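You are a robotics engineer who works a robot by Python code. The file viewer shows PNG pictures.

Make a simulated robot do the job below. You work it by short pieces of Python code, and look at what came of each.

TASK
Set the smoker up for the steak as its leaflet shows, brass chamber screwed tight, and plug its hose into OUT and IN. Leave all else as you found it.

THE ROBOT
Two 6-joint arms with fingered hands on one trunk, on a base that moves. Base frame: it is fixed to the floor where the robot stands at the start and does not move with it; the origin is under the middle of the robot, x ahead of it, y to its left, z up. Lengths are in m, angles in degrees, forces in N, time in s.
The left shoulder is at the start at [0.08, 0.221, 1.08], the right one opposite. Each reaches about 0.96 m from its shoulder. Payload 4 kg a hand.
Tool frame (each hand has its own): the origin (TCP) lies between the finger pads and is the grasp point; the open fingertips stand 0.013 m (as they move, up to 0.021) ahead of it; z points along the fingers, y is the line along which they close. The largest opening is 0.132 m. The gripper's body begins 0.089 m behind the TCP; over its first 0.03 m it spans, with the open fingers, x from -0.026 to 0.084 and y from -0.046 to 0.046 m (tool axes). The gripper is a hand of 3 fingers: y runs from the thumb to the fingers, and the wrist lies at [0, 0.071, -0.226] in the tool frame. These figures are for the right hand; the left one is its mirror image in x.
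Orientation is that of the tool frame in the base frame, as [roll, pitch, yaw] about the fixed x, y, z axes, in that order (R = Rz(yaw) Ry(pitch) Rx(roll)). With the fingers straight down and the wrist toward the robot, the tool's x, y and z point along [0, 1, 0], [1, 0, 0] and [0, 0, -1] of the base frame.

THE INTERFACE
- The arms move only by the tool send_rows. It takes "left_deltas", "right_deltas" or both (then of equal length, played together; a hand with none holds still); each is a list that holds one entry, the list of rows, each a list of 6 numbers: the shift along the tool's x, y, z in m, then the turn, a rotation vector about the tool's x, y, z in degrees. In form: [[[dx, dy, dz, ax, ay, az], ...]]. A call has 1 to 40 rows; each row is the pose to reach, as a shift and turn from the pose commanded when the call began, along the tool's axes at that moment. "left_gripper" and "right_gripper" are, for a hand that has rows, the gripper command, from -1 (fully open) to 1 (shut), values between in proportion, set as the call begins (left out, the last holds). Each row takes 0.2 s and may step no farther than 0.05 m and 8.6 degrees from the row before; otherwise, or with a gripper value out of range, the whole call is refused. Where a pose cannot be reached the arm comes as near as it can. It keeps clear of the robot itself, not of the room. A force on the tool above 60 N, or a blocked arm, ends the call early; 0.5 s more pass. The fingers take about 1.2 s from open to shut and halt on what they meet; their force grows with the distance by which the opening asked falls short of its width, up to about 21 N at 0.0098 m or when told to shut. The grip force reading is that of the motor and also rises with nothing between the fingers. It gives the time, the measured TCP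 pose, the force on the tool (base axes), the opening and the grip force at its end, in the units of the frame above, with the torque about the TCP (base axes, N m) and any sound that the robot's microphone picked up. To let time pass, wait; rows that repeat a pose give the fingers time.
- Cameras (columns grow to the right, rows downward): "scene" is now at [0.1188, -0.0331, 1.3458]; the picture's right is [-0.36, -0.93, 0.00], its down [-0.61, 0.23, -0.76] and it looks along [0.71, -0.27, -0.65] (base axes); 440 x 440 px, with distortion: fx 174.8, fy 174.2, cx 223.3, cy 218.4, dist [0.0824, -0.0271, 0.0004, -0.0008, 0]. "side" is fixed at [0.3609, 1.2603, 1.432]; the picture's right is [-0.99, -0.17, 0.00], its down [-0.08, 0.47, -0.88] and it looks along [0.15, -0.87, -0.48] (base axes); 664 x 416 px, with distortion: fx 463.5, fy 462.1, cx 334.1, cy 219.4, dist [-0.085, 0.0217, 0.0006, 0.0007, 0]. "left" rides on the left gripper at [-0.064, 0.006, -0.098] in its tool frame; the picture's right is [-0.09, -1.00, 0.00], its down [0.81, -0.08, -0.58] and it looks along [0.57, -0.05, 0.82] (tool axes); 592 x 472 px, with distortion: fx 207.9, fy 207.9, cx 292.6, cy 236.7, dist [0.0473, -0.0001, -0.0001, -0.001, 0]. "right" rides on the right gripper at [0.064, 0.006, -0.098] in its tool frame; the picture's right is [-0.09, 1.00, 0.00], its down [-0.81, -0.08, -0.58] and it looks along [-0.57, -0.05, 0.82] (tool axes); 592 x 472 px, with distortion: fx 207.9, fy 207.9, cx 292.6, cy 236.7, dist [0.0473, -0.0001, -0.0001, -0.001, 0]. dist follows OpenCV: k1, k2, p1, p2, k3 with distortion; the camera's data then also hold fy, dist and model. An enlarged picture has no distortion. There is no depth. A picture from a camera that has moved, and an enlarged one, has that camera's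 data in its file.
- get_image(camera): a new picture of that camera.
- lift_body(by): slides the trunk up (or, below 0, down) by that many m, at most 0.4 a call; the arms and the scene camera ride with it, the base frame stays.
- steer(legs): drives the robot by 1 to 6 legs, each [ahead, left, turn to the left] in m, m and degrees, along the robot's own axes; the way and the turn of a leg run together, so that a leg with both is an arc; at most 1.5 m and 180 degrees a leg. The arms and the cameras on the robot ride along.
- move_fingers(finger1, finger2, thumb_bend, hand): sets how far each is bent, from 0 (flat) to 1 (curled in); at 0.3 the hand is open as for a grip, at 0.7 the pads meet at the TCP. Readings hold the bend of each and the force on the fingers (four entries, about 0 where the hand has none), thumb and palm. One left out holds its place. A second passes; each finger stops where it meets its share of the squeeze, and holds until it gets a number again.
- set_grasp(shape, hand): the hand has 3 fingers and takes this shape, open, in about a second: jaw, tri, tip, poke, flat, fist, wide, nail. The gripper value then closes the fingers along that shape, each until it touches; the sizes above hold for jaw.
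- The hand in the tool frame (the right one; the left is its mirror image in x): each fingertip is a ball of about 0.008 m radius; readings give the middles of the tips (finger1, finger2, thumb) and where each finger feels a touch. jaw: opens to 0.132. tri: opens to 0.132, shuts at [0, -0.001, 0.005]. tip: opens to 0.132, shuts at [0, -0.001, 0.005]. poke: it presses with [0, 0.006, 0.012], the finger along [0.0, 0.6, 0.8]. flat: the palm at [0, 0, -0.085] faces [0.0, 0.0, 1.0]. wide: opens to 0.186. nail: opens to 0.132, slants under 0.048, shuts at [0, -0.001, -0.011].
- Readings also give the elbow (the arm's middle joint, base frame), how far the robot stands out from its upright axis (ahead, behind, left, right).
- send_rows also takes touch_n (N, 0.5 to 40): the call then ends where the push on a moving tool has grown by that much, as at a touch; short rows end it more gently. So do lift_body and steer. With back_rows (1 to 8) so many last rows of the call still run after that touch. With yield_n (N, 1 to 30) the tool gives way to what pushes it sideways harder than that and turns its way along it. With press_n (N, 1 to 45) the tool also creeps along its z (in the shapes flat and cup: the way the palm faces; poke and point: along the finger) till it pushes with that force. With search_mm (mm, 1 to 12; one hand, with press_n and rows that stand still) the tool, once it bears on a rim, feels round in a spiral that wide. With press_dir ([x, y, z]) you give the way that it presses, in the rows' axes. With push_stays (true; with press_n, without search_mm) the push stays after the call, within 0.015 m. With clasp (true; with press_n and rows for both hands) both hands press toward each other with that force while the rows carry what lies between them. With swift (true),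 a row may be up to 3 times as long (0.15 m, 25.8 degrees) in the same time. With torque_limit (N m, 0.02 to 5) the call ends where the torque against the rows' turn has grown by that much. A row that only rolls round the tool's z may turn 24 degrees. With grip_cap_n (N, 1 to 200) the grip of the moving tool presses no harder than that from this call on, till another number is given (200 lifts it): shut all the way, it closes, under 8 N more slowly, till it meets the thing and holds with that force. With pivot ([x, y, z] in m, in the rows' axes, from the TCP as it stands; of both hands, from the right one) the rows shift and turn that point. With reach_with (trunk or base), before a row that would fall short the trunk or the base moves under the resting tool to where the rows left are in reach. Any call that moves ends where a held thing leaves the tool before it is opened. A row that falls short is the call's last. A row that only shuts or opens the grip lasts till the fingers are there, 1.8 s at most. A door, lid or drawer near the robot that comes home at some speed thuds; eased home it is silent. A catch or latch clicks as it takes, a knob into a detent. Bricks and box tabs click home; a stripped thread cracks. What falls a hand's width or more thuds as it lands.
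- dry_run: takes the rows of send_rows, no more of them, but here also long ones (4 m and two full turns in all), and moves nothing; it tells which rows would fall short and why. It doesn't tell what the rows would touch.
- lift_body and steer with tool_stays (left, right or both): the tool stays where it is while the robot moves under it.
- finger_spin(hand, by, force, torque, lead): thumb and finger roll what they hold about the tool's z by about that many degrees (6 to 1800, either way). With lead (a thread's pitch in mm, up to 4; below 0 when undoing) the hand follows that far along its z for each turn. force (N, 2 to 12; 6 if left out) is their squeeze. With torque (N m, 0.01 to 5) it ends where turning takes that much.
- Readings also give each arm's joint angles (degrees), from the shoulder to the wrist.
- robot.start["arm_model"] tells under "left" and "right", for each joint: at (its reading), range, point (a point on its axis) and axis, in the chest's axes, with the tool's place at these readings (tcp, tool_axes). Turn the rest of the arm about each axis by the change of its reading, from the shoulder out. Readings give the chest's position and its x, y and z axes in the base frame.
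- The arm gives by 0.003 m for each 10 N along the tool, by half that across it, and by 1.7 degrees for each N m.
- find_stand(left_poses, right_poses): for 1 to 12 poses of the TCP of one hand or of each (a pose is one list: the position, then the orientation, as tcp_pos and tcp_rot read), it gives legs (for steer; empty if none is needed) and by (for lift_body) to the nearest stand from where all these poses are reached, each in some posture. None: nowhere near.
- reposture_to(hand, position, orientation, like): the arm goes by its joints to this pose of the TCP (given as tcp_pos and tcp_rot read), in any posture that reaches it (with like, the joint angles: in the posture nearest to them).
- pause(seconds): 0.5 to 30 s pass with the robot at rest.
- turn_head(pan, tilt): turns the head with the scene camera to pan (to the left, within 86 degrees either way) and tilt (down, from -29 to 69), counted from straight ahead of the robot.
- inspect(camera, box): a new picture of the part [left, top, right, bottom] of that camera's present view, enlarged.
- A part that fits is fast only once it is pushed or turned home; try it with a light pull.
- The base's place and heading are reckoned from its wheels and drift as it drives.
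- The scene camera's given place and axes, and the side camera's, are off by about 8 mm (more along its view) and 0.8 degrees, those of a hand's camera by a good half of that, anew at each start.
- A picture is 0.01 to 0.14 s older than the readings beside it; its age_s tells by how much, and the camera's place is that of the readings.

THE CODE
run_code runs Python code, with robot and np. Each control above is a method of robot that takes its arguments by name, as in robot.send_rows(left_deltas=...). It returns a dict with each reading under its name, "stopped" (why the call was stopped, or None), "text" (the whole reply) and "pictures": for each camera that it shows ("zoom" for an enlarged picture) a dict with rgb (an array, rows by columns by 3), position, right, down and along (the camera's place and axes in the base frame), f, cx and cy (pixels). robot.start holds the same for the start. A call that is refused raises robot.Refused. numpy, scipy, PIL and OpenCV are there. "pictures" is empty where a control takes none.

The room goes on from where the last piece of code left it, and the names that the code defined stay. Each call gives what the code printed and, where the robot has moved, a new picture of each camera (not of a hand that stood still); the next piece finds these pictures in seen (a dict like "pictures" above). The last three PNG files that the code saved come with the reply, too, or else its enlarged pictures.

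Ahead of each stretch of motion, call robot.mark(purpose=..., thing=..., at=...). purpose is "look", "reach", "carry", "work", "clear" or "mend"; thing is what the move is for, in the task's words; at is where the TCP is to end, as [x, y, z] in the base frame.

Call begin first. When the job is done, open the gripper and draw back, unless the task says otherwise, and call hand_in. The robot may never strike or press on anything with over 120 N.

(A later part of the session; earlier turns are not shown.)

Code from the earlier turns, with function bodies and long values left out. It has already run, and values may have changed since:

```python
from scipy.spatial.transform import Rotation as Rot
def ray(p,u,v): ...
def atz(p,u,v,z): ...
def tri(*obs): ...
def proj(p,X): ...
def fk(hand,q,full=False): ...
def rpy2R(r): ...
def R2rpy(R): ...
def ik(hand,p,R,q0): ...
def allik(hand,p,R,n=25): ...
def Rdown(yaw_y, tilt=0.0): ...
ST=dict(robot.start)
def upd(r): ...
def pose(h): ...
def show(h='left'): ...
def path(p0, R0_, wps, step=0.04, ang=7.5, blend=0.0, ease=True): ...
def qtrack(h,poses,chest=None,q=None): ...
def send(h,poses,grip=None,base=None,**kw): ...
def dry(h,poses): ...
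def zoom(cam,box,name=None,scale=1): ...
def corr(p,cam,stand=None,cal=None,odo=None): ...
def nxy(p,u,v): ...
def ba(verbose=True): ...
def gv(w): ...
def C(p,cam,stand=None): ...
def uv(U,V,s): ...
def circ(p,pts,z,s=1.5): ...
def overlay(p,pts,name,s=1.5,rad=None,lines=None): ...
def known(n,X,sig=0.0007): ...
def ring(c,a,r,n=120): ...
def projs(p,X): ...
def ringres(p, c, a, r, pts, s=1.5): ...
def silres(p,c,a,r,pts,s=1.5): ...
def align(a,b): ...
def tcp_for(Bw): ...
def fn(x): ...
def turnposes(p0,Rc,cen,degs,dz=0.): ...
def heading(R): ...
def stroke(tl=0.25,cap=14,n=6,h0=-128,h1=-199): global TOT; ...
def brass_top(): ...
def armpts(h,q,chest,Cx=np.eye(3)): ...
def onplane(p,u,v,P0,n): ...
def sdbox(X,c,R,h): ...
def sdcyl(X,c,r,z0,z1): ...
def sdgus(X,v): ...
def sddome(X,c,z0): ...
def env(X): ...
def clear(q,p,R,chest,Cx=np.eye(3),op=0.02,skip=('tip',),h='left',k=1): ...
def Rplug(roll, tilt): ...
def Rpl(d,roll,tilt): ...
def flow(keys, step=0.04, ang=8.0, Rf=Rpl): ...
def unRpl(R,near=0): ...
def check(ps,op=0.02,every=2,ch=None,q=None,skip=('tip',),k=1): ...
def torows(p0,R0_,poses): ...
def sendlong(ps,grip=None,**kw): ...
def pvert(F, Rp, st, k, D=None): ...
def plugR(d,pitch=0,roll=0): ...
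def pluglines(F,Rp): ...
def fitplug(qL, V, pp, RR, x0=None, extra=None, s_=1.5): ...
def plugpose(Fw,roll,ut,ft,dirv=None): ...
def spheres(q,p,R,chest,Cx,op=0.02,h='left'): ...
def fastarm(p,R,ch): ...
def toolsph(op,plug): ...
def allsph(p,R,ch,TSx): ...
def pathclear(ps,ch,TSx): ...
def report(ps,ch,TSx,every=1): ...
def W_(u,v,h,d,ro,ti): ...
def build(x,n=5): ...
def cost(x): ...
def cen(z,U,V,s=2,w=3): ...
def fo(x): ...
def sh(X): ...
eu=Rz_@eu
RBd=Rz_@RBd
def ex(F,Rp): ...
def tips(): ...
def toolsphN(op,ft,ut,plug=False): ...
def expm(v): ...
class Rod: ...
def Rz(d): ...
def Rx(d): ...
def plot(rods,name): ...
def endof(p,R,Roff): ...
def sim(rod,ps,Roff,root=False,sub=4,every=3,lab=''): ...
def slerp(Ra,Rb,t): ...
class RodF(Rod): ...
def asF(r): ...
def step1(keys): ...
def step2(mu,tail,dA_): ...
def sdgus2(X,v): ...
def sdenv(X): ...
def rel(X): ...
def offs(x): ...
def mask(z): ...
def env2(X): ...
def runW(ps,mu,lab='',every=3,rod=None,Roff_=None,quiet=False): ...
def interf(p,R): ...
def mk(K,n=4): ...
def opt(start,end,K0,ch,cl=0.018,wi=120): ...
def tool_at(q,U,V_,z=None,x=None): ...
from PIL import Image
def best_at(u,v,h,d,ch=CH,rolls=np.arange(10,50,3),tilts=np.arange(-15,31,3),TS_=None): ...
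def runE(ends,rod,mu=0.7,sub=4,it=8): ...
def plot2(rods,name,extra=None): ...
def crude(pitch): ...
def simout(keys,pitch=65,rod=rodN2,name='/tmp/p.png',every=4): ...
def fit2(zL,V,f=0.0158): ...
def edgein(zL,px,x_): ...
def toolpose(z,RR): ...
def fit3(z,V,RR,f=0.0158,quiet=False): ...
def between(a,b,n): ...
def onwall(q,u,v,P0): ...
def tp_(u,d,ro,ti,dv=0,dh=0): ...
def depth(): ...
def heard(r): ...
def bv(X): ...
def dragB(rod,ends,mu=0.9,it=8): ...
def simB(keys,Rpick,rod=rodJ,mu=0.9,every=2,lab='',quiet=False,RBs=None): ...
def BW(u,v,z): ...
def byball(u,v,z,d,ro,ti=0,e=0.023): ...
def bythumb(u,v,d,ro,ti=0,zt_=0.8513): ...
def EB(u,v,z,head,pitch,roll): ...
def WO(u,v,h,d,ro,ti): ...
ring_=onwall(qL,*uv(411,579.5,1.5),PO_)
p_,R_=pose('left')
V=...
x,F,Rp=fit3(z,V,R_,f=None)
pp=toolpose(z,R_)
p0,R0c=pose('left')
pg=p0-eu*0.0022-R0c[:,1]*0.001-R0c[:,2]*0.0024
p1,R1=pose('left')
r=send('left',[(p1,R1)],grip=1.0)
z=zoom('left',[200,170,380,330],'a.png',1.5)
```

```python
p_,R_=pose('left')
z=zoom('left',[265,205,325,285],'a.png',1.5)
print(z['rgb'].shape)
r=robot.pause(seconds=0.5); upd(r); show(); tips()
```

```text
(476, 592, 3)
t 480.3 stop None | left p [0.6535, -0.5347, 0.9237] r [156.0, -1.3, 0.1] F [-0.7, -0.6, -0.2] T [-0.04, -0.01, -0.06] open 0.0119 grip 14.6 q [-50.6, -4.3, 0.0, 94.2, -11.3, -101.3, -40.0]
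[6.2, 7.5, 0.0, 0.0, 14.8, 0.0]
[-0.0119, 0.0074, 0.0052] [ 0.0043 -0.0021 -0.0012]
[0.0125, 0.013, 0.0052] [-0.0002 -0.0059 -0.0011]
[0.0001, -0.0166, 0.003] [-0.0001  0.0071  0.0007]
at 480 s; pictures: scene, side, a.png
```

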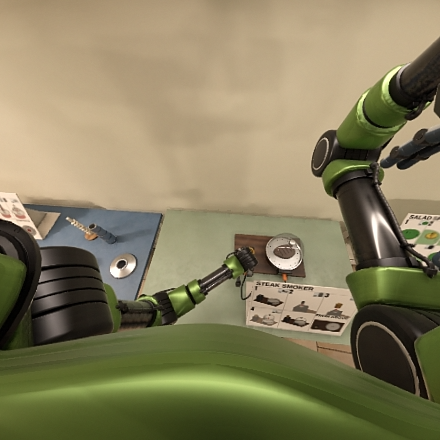

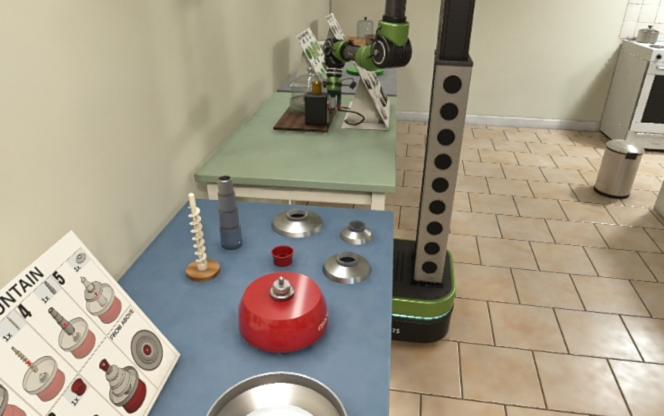

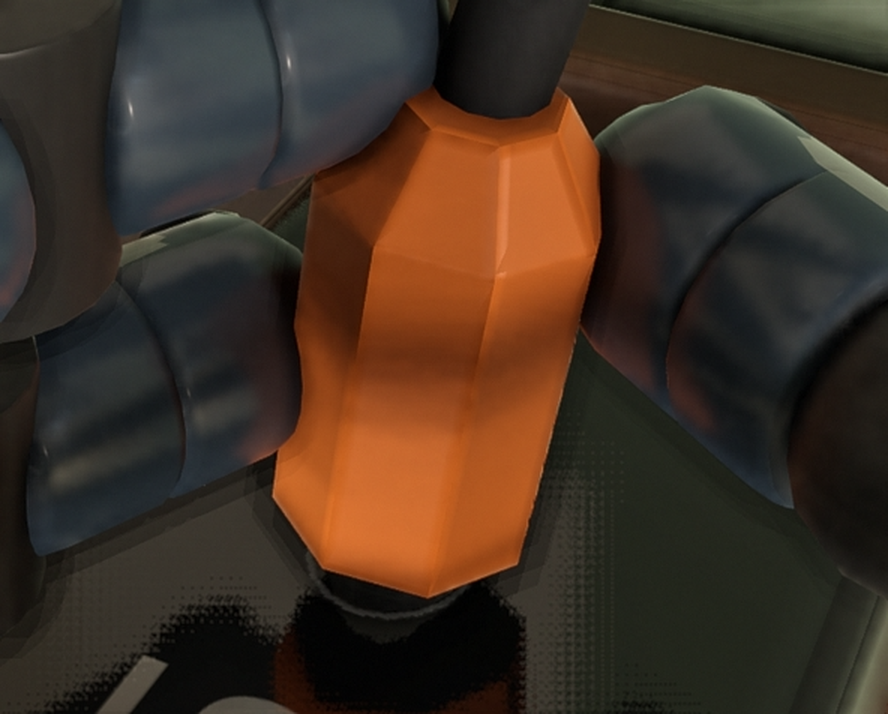

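```python
p_,R_=pose('left')
V={('f',-1):(323,567),('f',1):(428,597),('f',2):(519,563),('f',-2):(274,496),('r',-1):(373,252),('r',1):(497,277),('r',2):(596,250),('r',-2):(314,180),('t',-1):(432,128),('t',1):(500,146),('t',2):(558,131),('t',-2):(407,102)}
x,F,Rp=fit3(z,V,R_,f=None)
print('face rel ring',((F-ring_)@RBd).round(4),'axis',(Rp[:,0]@RBd).round(3), 'tip',((F+Rp[:,0]*0.014-ring_)@RBd).round(4))
z=zoom('left',[265,205,325,285],'a.png',1.5)
z2=zoom('side',[315,95,355,125],'b.png')
```

```text
plug in tool [ 0.0235 -0.0011  0.0054] [12.2  3.9 -2.9] res 8.0
  balls on the flats (along, side, up) mm [[-34.6, -16.8, 1.6], [-10.7, -15.3, 2.9], [-24.3, 13.5, -3.0]]
face rel ring [-0.0043  0.0005 -0.0017] axis [ 0.993 -0.114 -0.019] tip [ 0.0096 -0.0011 -0.0019]
at 480 s; pictures: a.png, b.png
```

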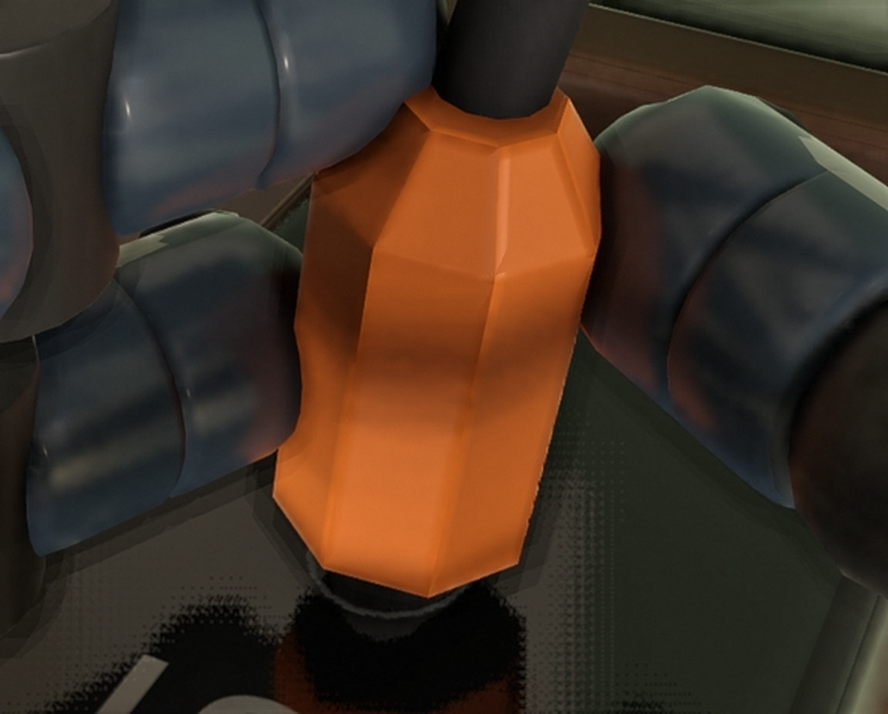

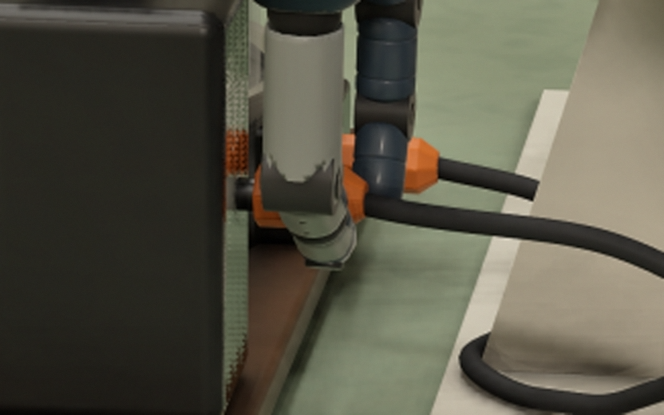

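```python
p0,R0c=pose('left')
piv=ring_+eu*0.002
def swing(a,s):
    Q=Rot.from_rotvec([0,0,np.radians(a)]).as_matrix(); return piv+Q@(p0-piv)+eu*s, Q@R0c
ps4=[swing(2,0.0003),swing(4,0.001)]+[swing(4,s) for s in (0.003,0.005,0.007,0.009,0.011,0.013,0.015)]
robot.mark(purpose='work',thing='hose plug into OUT (press home)',at=[float(x) for x in swing(4,0.005)[0]])
r=send('left',ps4,touch_n=17)
print(heard(r)); tips(); print(depth())
z=zoom('left',[200,170,380,330],'a.png',1.5)
z2=zoom('side',[315,95,355,125],'b.png')
```

```text
t 482.7 stop None | left p [0.6627, -0.5366, 0.9234] r [156.2, -0.9, 3.8] F [-14.7, -2.3, 0.2] T [-0.01, 0.0, -0.05] open 0.0128 grip 21.0 q [-49.6, -2.9, 0.0, 92.5, -10.4, -102.1, -37.3]
['heard: snap']
[11.6, 10.9, 0.0, 0.0, 20.6, 0.1]
[-0.0119, 0.0074, 0.0052] [ 0.0035 -0.0036 -0.0009]
[0.0125, 0.013, 0.0052] [-0.0009 -0.0052 -0.0007]
[0.0009, -0.0155, 0.0026] [-0.0007  0.0057  0.0007]
[ 0.0102 -0.0002  0.0004]
at 483 s; pictures: scene, left, side, a.png, b.png
```

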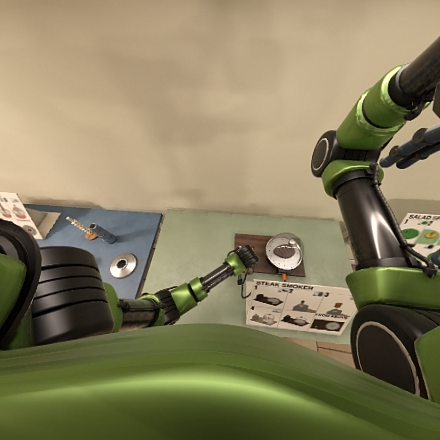

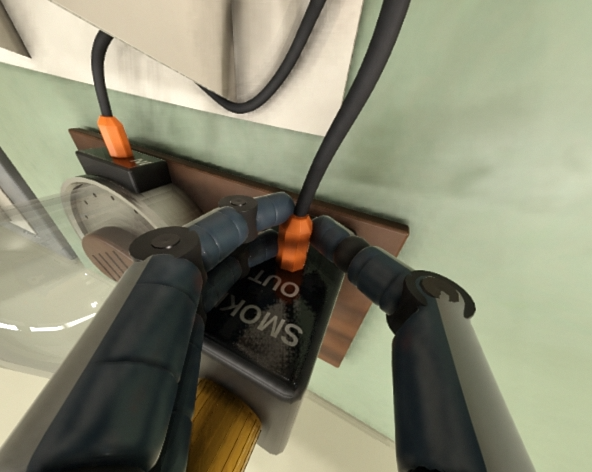

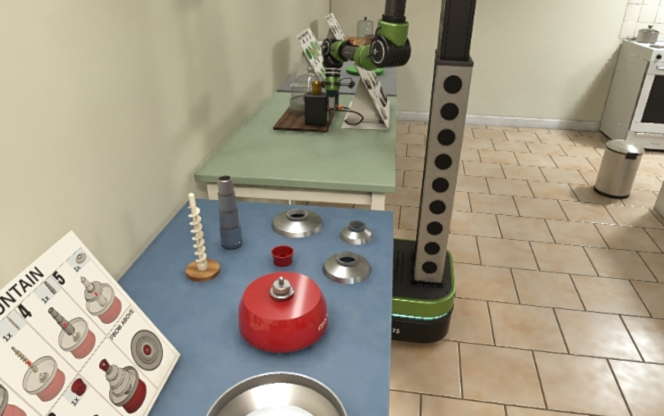

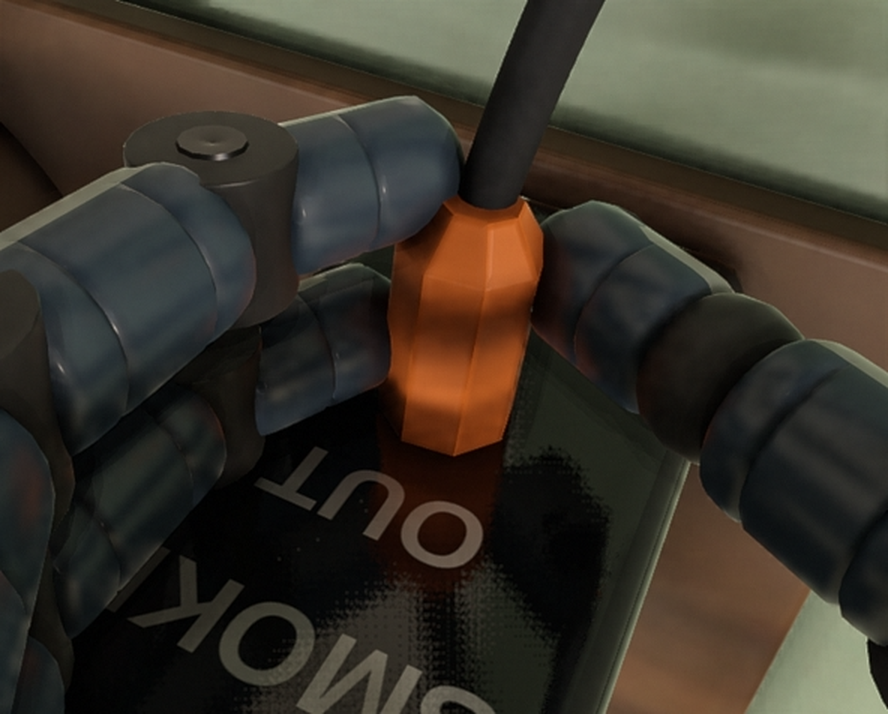

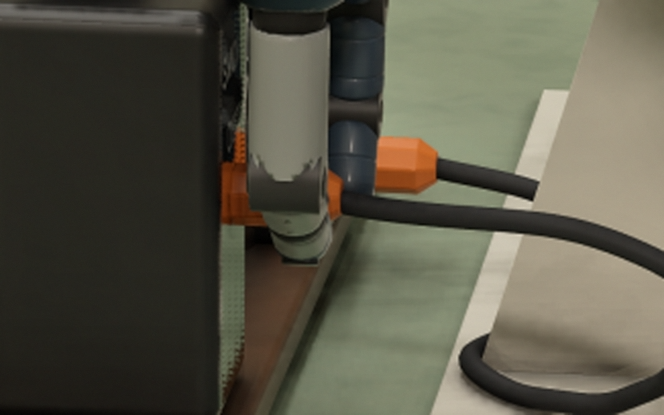

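```python
pc,Rc=ps4[-1]
robot.mark(purpose='work',thing='hose plug in OUT (light pull check)',at=[float(x) for x in pc-eu*0.009])
ps5=[(pc-eu*s,Rc) for s in (0.003,0.006,0.008,0.009,0.009,0.009)]
r=send('left',ps5,base=(pc,Rc))
print(heard(r),ST.get('left_mean force')); tips(); print(depth())
z=zoom('left',[200,170,380,330],'a.png',1.5)
z2=zoom('side',[315,95,355,125],'b.png')
```

```text
t 484.0 stop None | left p [0.6623, -0.537, 0.9239] r [156.1, -1.3, 4.1] F [0.1, 1.0, -0.1] T [0.04, 0.01, 0.0] open 0.0128 grip 14.7 q [-50.4, -3.4, 0.0, 93.2, -10.6, -102.0, -36.2]
[] [0.95, 1.94, 0.09]
[5.4, 7.1, 0.0, 0.0, 15.8, 0.1]
[-0.0119, 0.0074, 0.0052] [ 0.0048 -0.0033 -0.0008]
[0.0125, 0.013, 0.0052] [-0.0004 -0.0058 -0.0014]
[0.0009, -0.0155, 0.0026] [-0.0001  0.0056  0.0005]
[ 0.0098 -0.0004  0.0011]
at 484 s; pictures: scene, side, a.png, b.png
```

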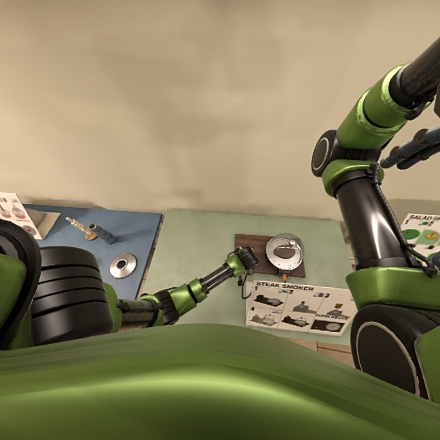

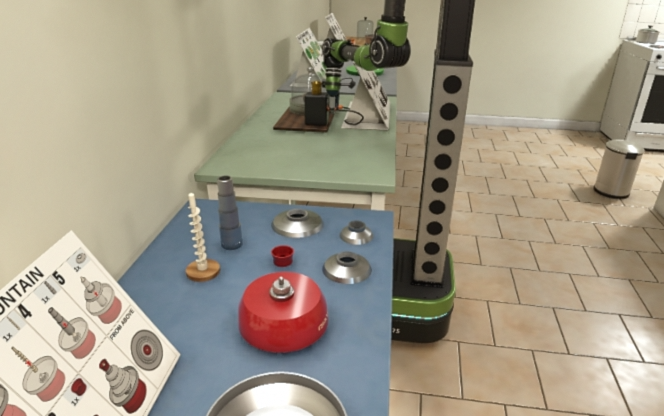

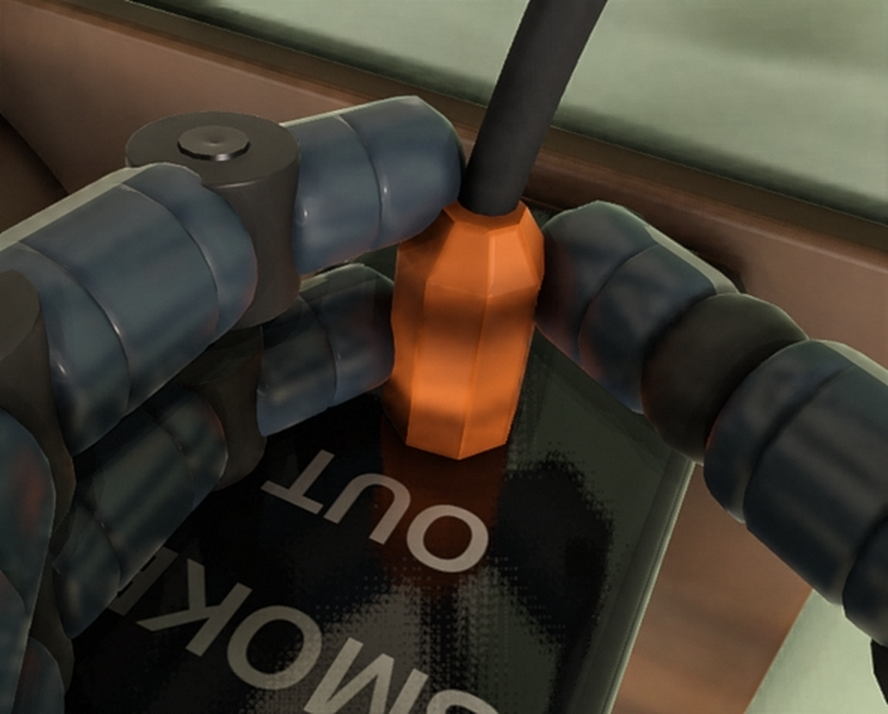

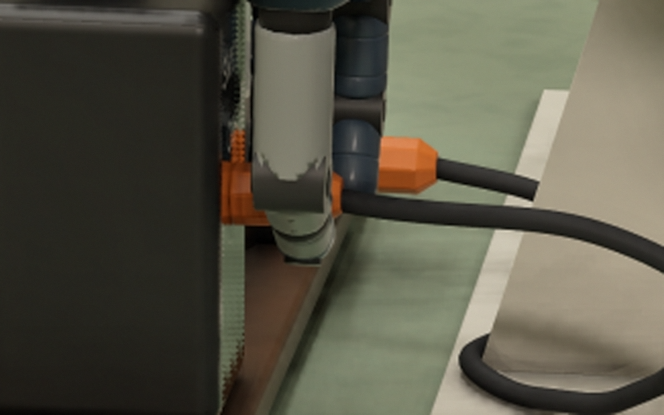

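```python
pc,Rc=ps5[-1]
ps6=[(pc-eu*s,Rc) for s in (0.0012,0.0022,0.0022,0.0022)]
r=send('left',ps6,base=(pc,Rc))
print(heard(r),ST.get('left_mean force')); tips(); print(depth())
z=zoom('left',[200,170,380,330],'a.png',1.5)
z2=zoom('side',[315,95,355,125],'b.png')
```

```text
t 484.9 stop None | left p [0.6615, -0.5358, 0.9229] r [156.0, -1.5, 4.2] F [10.3, 1.6, 0.9] T [0.03, -0.02, -0.05] open 0.0124 grip 21.1 q [-50.7, -3.7, 0.0, 93.7, -10.6, -102.1, -35.7]
[] [8.58, 1.68, 0.3]
[6.4, 9.1, 0.0, 0.1, 20.4, 0.0]
[-0.0119, 0.0074, 0.0052] [ 0.0039 -0.0051 -0.0012]
[0.0122, 0.0118, 0.0048] [-0.0008 -0.0055 -0.0008]
[0.0009, -0.0155, 0.0026] [-0.0003  0.0053  0.0003]
[0.009  0.0009 0.0002]
at 485 s; pictures: scene, side, a.png, b.png
```

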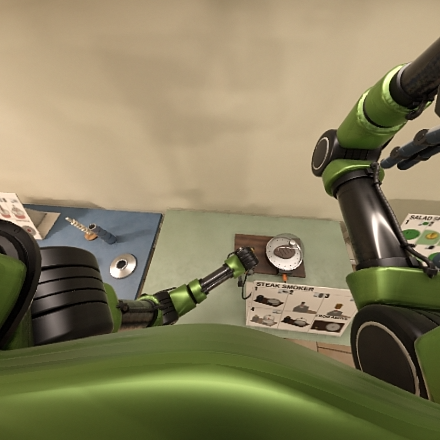

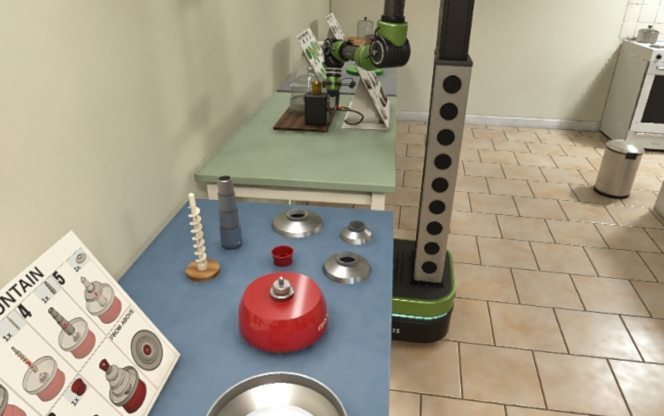

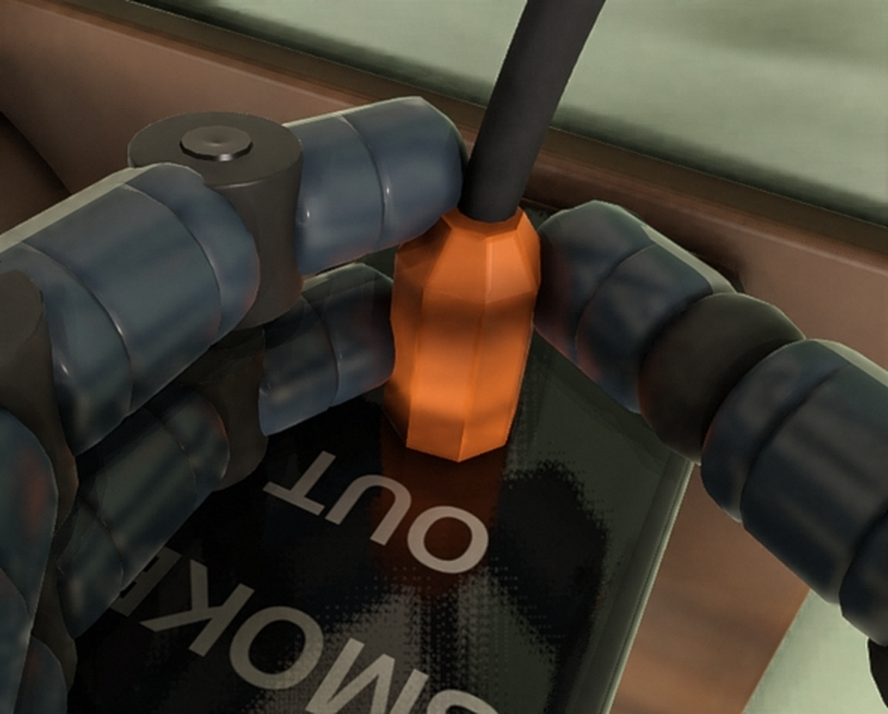

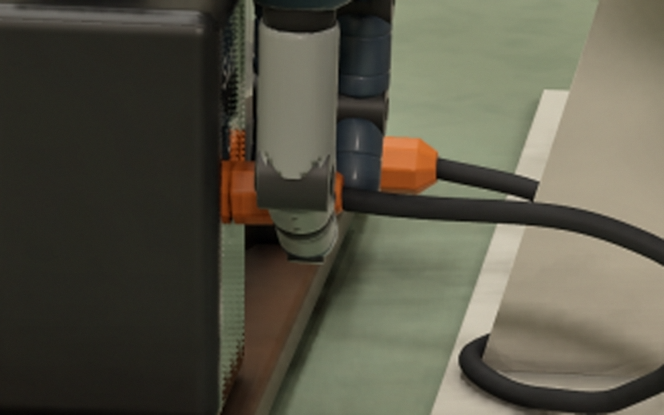

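```python
p0,R0c=pose('left'); a0=unRpl(R0c); print(a0)
CH=np.array(ST['chest position'])
k0=[*(p0),*a0]
k1=[*(p0-R0c[:,2]*0.028-eu*0.005),2.5,24.5,-1]
keys=[k0,k1,[0.657,-0.495,0.985,1,26,0],[0.672,-0.42,1.03,0,26,0],[0.70,-0.33,1.07,0,20,0]]
psR=flow(keys,step=0.03)
print(len(psR))
for p,R in psR: print(p.round(3),unRpl(R).round(1))
report(psR,CH,toolsph(0.036,False))
dry('left',psR)
```

```text
[ 3.53226349 23.99125875 -1.64188008]
10
[ 0.657 -0.531  0.936] [ 3.  24.2 -1.3]
[ 0.655 -0.516  0.962] [ 1.9 25.1 -0.6]
[ 0.657 -0.496  0.984] [ 1. 26. -0.]
[ 0.66  -0.473  1.001] [ 0.5 26.  -0. ]
[ 0.666 -0.447  1.016] [ 0.2 26.  -0. ]
[ 0.672 -0.421  1.029] [ 0. 26. -0.]
[ 0.678 -0.395  1.042] [-0.  25.4 -0. ]
[ 0.686 -0.369  1.054] [ 0.  23.7  0. ]
[ 0.695 -0.343  1.065] [-0.  21.3 -0. ]
[ 0.7  -0.33  1.07] [ 0. 20. -0.]
0 [-0.018  0.206  0.059] [ 3. 24. -1.] j6 104 D 0.533 [('smoker', 'finger', 0.001), ('brass', 'finger', 0.024), ('leaf', 'cam', 0.04)]
1 [-0.019  0.221  0.085] [ 2. 25. -1.] j6 107 D 0.505 [('smoker', 'finger', 0.005), ('brass', 'finger', 0.025), ('leaf', 'cam', 0.053)]
2 [-0.017  0.24   0.107] [ 1. 26. -0.] j6 110 D 0.48 [('smoker', 'finger', 0.006), ('brass', 'finger', 0.024), ('leaf', 'finger', 0.068)]
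3 [-0.012  0.264  0.125] [ 1. 26. -0.] j6 112 D 0.458 [('smoker', 'finger', 0.019), ('brass', 'finger', 0.03), ('leaf', 'finger', 0.076)]
4 [-0.006  0.289  0.139] [ 0. 26. -0.] j6 113 D 0.439 [('smoker', 'finger', 0.042), ('brass', 'finger', 0.044), ('leaf', 'finger', 0.089)]
5 [0.001 0.315 0.152] [ 0. 26. -0.] j6 114 D 0.423 [('brass', 'finger', 0.066), ('smoker', 'finger', 0.069), ('leaf', 'finger', 0.109)]
6 [0.009 0.34  0.165] [-0. 25. -0.] j6 115 D 0.409 [('brass', 'finger', 0.089), ('smoker', 'finger', 0.097), ('leaf', 'finger', 0.132)]
7 [0.018 0.366 0.177] [ 0. 24.  0.] j6 117 D 0.399 [('brass', 'finger', 0.114), ('smoker', 'finger', 0.124), ('leaf', 'finger', 0.157)]
8 [0.028 0.392 0.188] [-0. 21. -0.] j6 118 D 0.393 [('brass', 'finger', 0.14), ('smoker', 'finger', 0.15), ('leaf', 'finger', 0.183)]
9 [0.033 0.405 0.193] [ 0. 20. -0.] j6 119 D 0.39 [('brass', 'finger', 0.153), ('smoker', 'finger', 0.163), ('leaf', 'finger', 0.196)]
left hand would fall short: row 8, 9, 10 (row 8: joint 5 at its end (1 is at the shoulder); short by 0.02 m and 1.0 degrees; no clear posture reaches the last pose from here; it does with the base -0.071 m ahead and -0.071 to the left; it does with the tool turned by [0.0, -14.0, 5.0] degrees about the base axes; with reach_with the robot looks for a place from which the rows are in reach)
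left fingertips at the last pose, as now bent (base frame): [[0.685, -0.339, 1.069], [0.709, -0.343, 1.07], [0.697, -0.316, 1.063]]
at 485 s; pictures: scene, side
```

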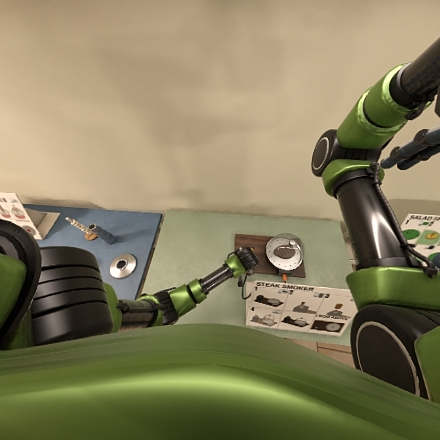

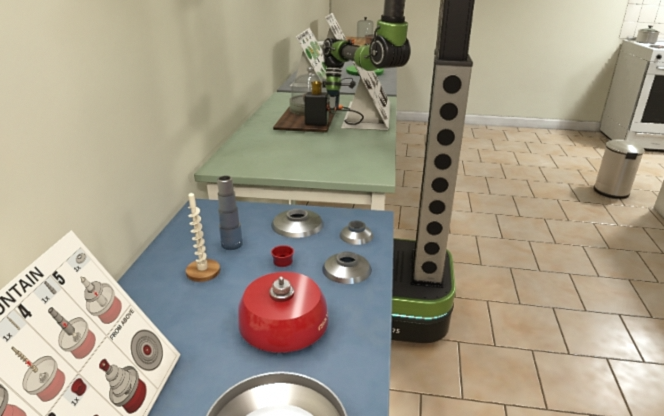

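```python
k1=[*(p0-R0c[:,2]*0.028-eu*0.008),2.0,24.5,-2]
keys=[k0,k1,[0.651,-0.495,0.985,1,25,-3],[0.668,-0.43,1.025,0,25,-7],[0.70,-0.365,1.05,0,24,-12]]
psR=flow(keys,step=0.03)
report(psR,CH,toolsph(0.036,False))
dry('left',psR)
```

```text
0 [-0.019  0.206  0.059] [ 3. 24. -2.] j6 104 D 0.532 [('smoker', 'finger', 0.003), ('brass', 'finger', 0.026), ('leaf', 'wrist', 0.039)]
1 [-0.023  0.22   0.083] [ 2. 25. -2.] j6 107 D 0.503 [('smoker', 'finger', 0.009), ('brass', 'finger', 0.03), ('leaf', 'cam', 0.05)]
2 [-0.022  0.239  0.105] [ 1. 25. -3.] j6 109 D 0.476 [('smoker', 'finger', 0.01), ('brass', 'finger', 0.031), ('leaf', 'finger', 0.061)]
3 [-0.019  0.261  0.123] [ 1. 25. -4.] j6 110 D 0.451 [('smoker', 'finger', 0.02), ('brass', 'finger', 0.036), ('leaf', 'finger', 0.068)]
4 [-0.011  0.285  0.138] [ 0. 25. -6.] j6 110 D 0.43 [('smoker', 'finger', 0.04), ('brass', 'finger', 0.045), ('leaf', 'finger', 0.082)]
5 [-0.001  0.31   0.15 ] [-0. 25. -7.] j6 110 D 0.412 [('brass', 'finger', 0.063), ('smoker', 'finger', 0.065), ('leaf', 'finger', 0.101)]
6 [0.01  0.334 0.161] [-0. 25. -9.] j6 109 D 0.398 [('brass', 'finger', 0.083), ('smoker', 'finger', 0.088), ('leaf', 'finger', 0.124)]
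7 [0.024 0.358 0.17 ] [ -0.  24. -11.] j6 107 D 0.388 [('brass', 'finger', 0.105), ('smoker', 'finger', 0.112), ('leaf', 'finger', 0.15)]
8 [0.032 0.37  0.173] [ -0.  24. -12.] j6 106 D 0.384 [('brass', 'finger', 0.117), ('smoker', 'finger', 0.123), ('leaf', 'finger', 0.163)]
every row is in reach
left fingertips at the last pose, as now bent (base frame): [[0.686, -0.375, 1.048], [0.709, -0.377, 1.054], [0.697, -0.352, 1.042]]
at 485 s; pictures: scene, side
```

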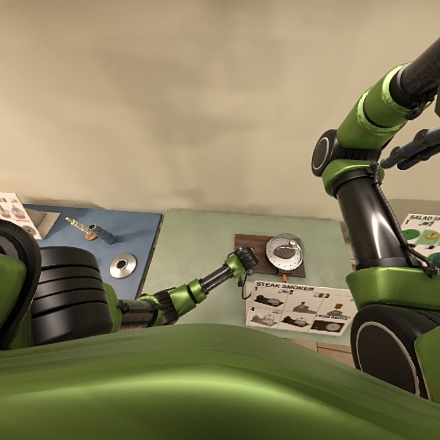

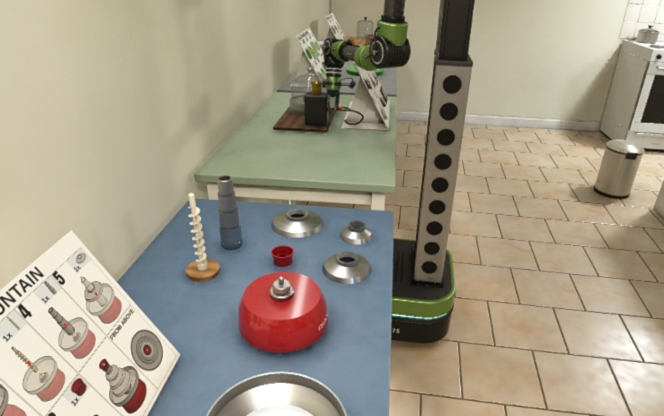

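```python
robot.mark(purpose='clear',thing='hose plug in OUT',at=[0.70,-0.365,1.05])
p0,R0c=pose('left')
r=send('left',[(p0,R0c)],grip=gv(0.036))
print(heard(r)); tips()
if max(ST['left_finger forces'])<2:
    r=send('left',psR[:6])
    print(heard(r))
    if r['stopped'] is None:
        r=send('left',psR[6:],grip=-1.0,base=psR[5]); print(heard(r))
z=zoom('side',[270,55,390,150],'a.png',1.5)
z2=zoom('scene',[215,225,315,315],'b.png',2)
z3=zoom('left',[0,60,330,360],'c.png',1.5)
```

```text
t 487.8 stop None | left p [0.6607, -0.5368, 0.9241] r [156.1, -1.5, 4.1] F [-0.7, 0.3, -0.9] T [-0.01, 0.0, 0.0] open 0.0371 grip 0.0 q [-50.4, -3.6, 0.0, 93.5, -10.6, -102.0, -36.0]
[]
[0.0, 0.0, 0.1, 0.0, 0.1, 0.0]
[-0.012, 0.0267, 0.0046] [ 0.004  -0.0244 -0.0006]
[0.012, 0.0262, 0.0044] [-0.0006 -0.0199 -0.0004]
[-0.0001, -0.0265, 0.0048] [ 0.0007  0.0163 -0.0019]
t 490.0 stop None | left p [0.6647, -0.4254, 1.0241] r [154.7, -6.2, 2.7] F [-0.1, 0.0, 0.8] T [-0.01, -0.02, -0.03] open 0.0371 grip 0.2 q [-37.3, -17.1, 0.0, 122.3, -16.3, -109.4, -53.6]
[]
t 491.2 stop None | left p [0.6989, -0.3636, 1.0491] r [155.5, -10.6, 5.0] F [0.7, -0.4, 0.1] T [0.0, -0.06, 0.03] open 0.1311 grip 0.0 q [-24.7, -19.3, 0.0, 127.8, -19.5, -106.1, -64.4]
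[]
at 491 s; pictures: scene, left, side, a.png, b.png, c.png
```

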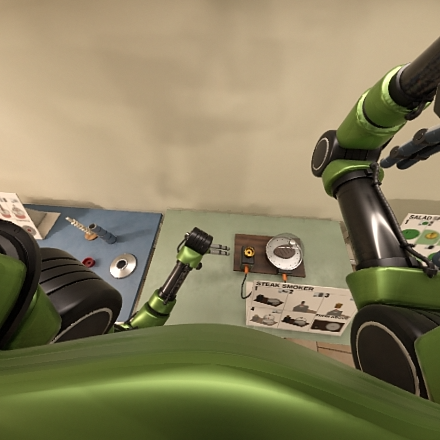

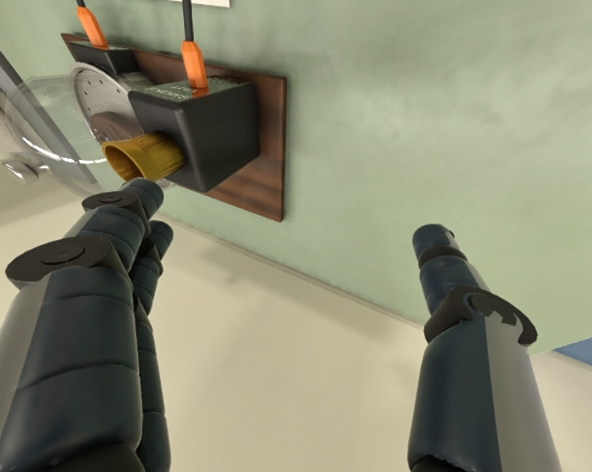

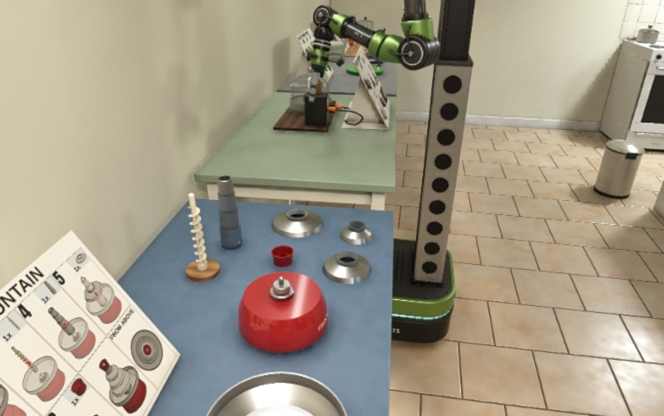

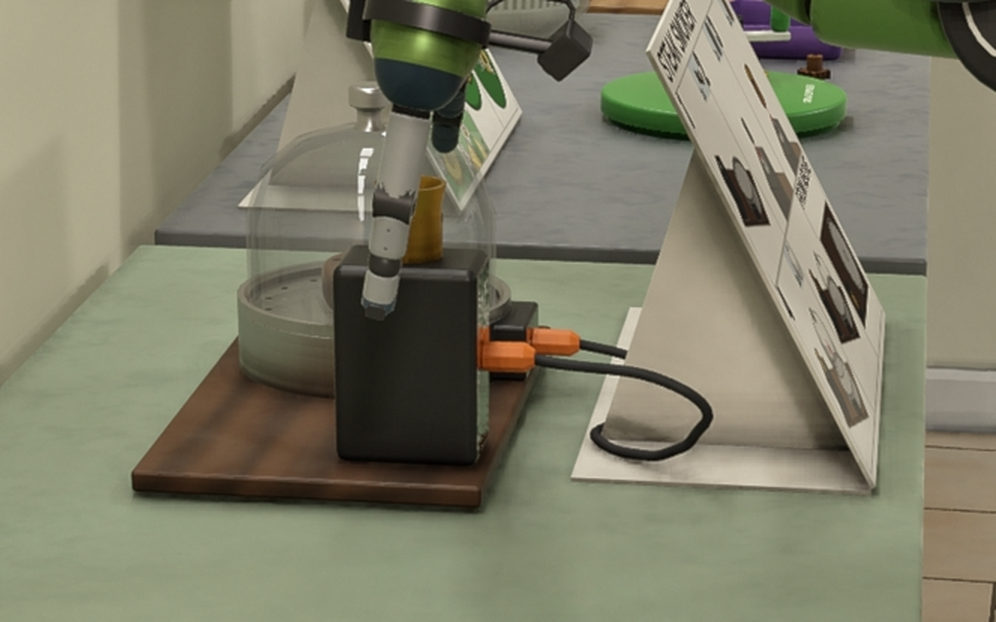

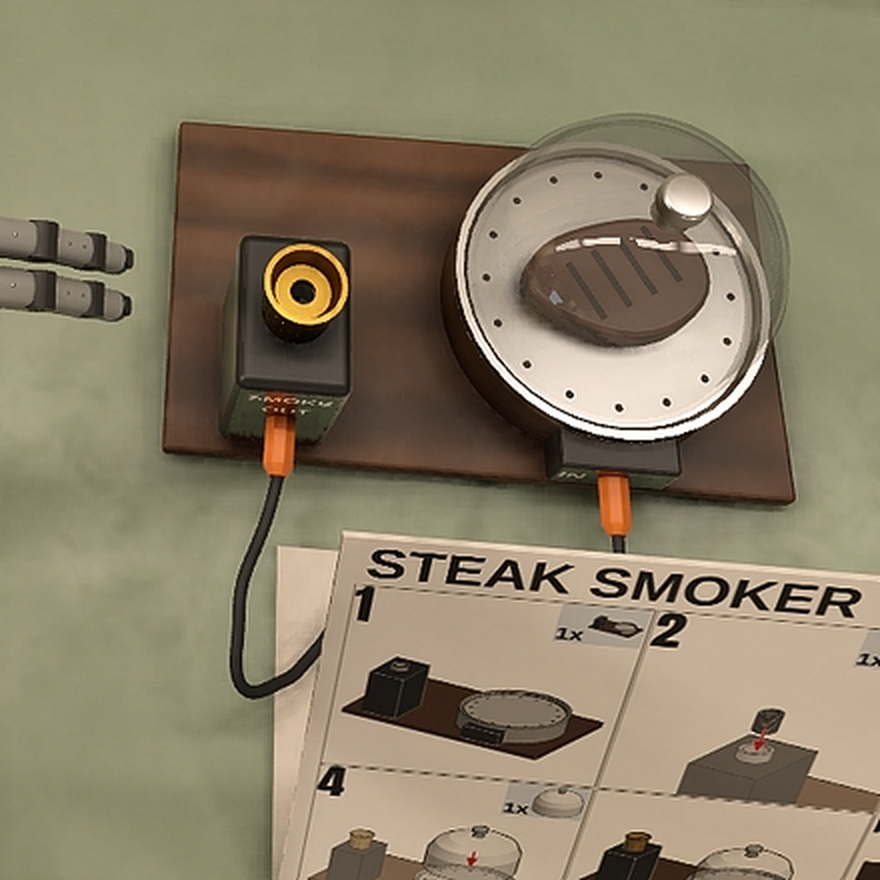

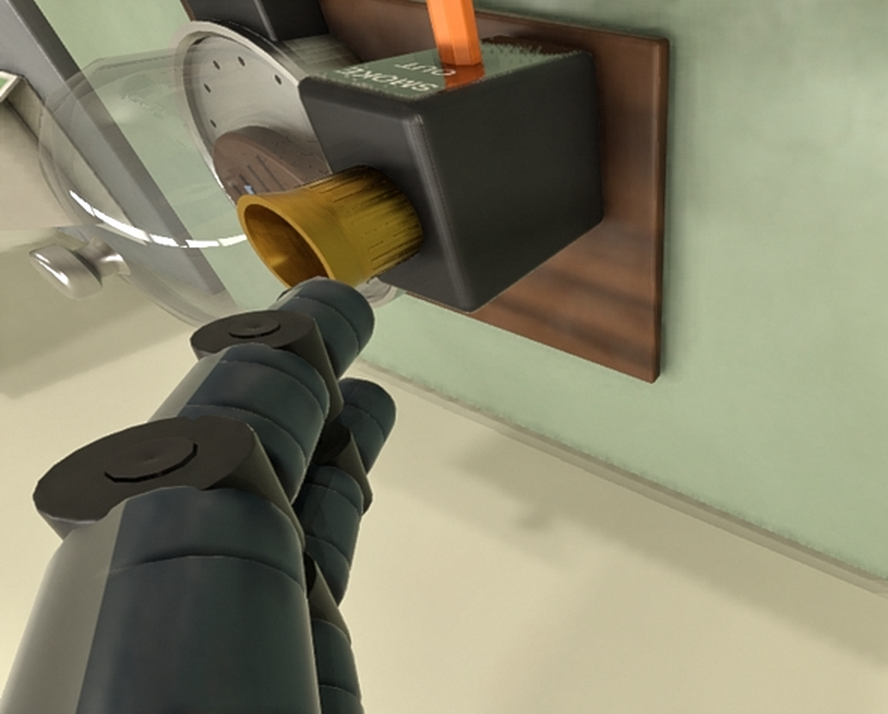

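```python
a=zoom('left',[50,0,230,120]); b=zoom('side',[315,95,355,125]); 
A=Image.fromarray(np.asarray(a['rgb']).astype('uint8')); B=Image.fromarray(np.asarray(b['rgb']).astype('uint8'))
W=Image.new('RGB',(A.width+B.width,max(A.height,B.height))); W.paste(A,(0,0)); W.paste(B,(A.width,0)); W.save('a.png')
z2=zoom('scene',[238,272,358,342],'b.png',2.2)
s0=np.asarray(robot.start['pictures']['side']['rgb']).astype('uint8'); s1=np.asarray(robot.get_image(camera='side')['pictures']['side']['rgb']).astype('uint8')
Image.fromarray(np.vstack([s0[:300,120:480],s1[:300,120:480]])).resize((900,1500),Image.LANCZOS).save('c.png')
```

```text
at 491 s; pictures: a.png, b.png, c.png
```

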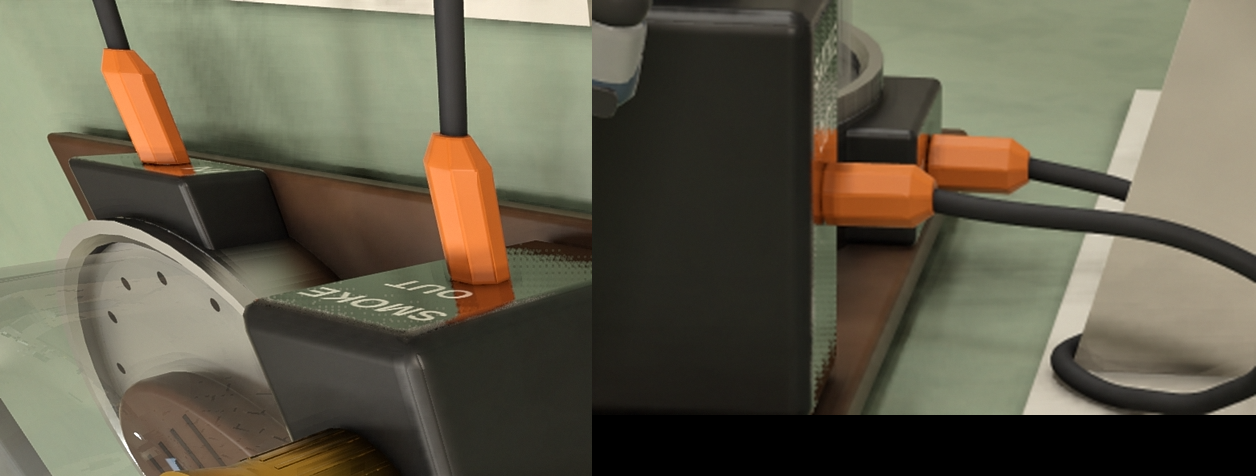

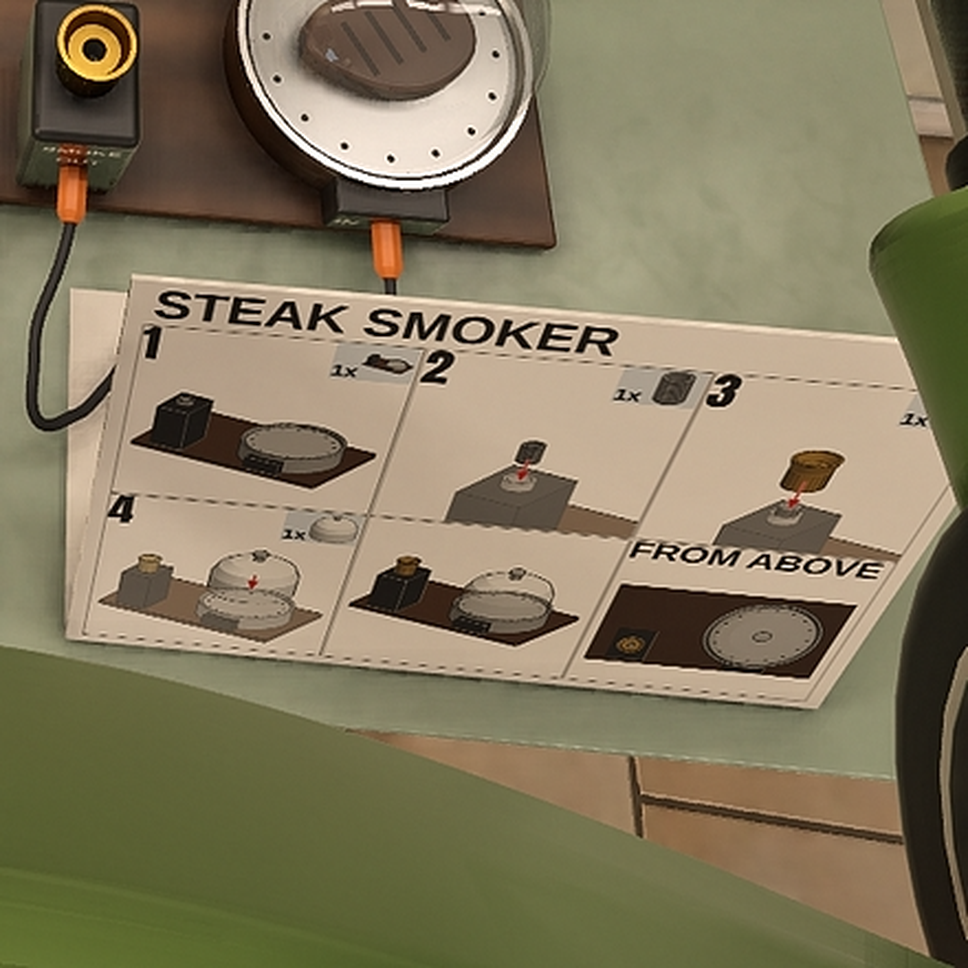

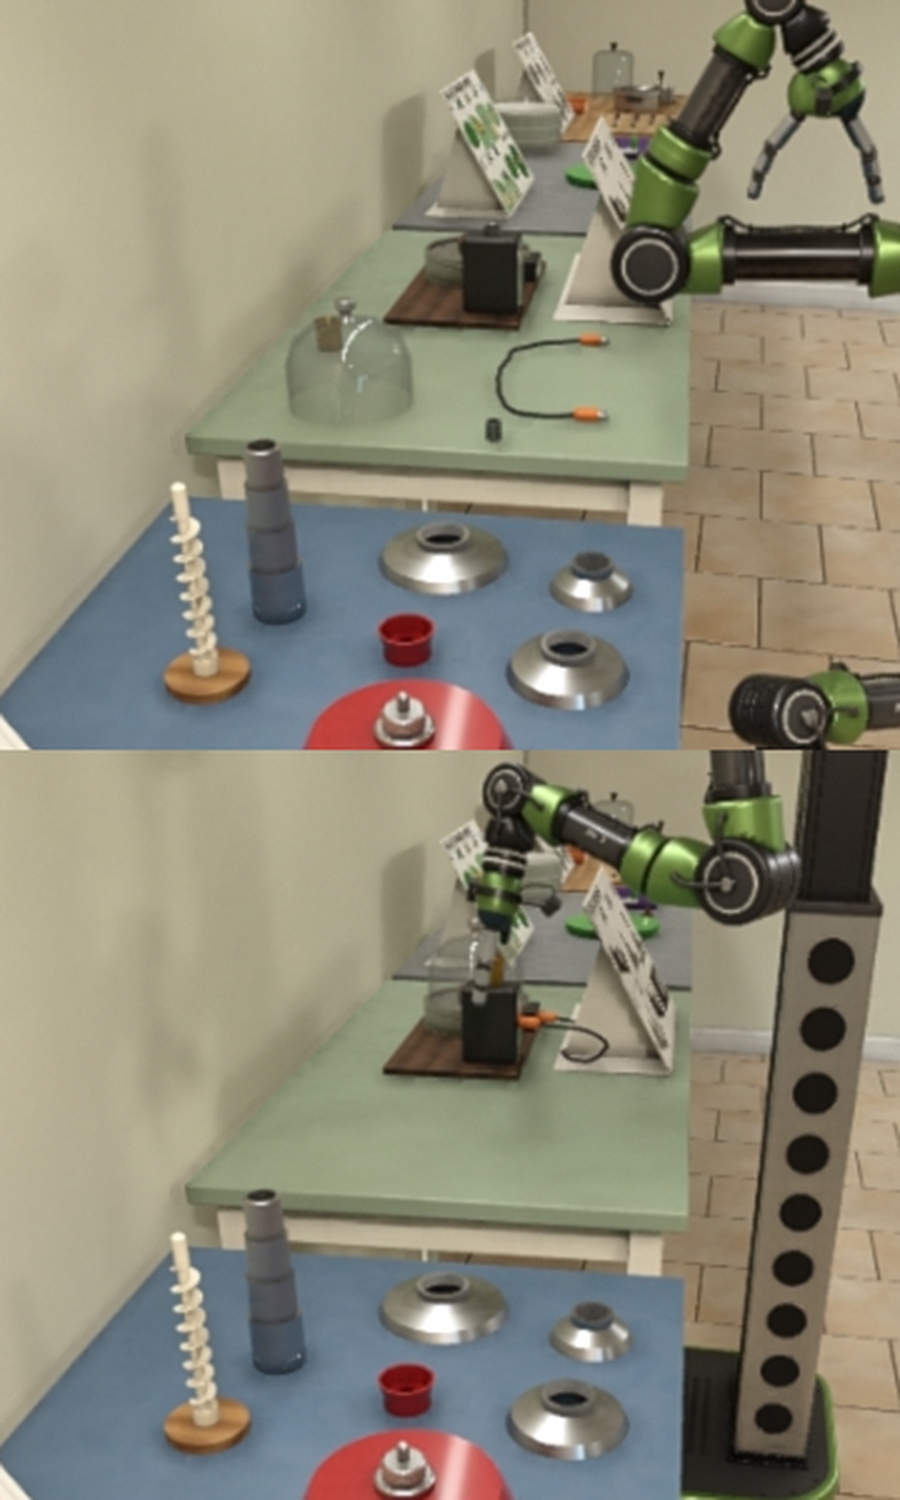

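Request:
hand_in()

```text
Handed in.
```

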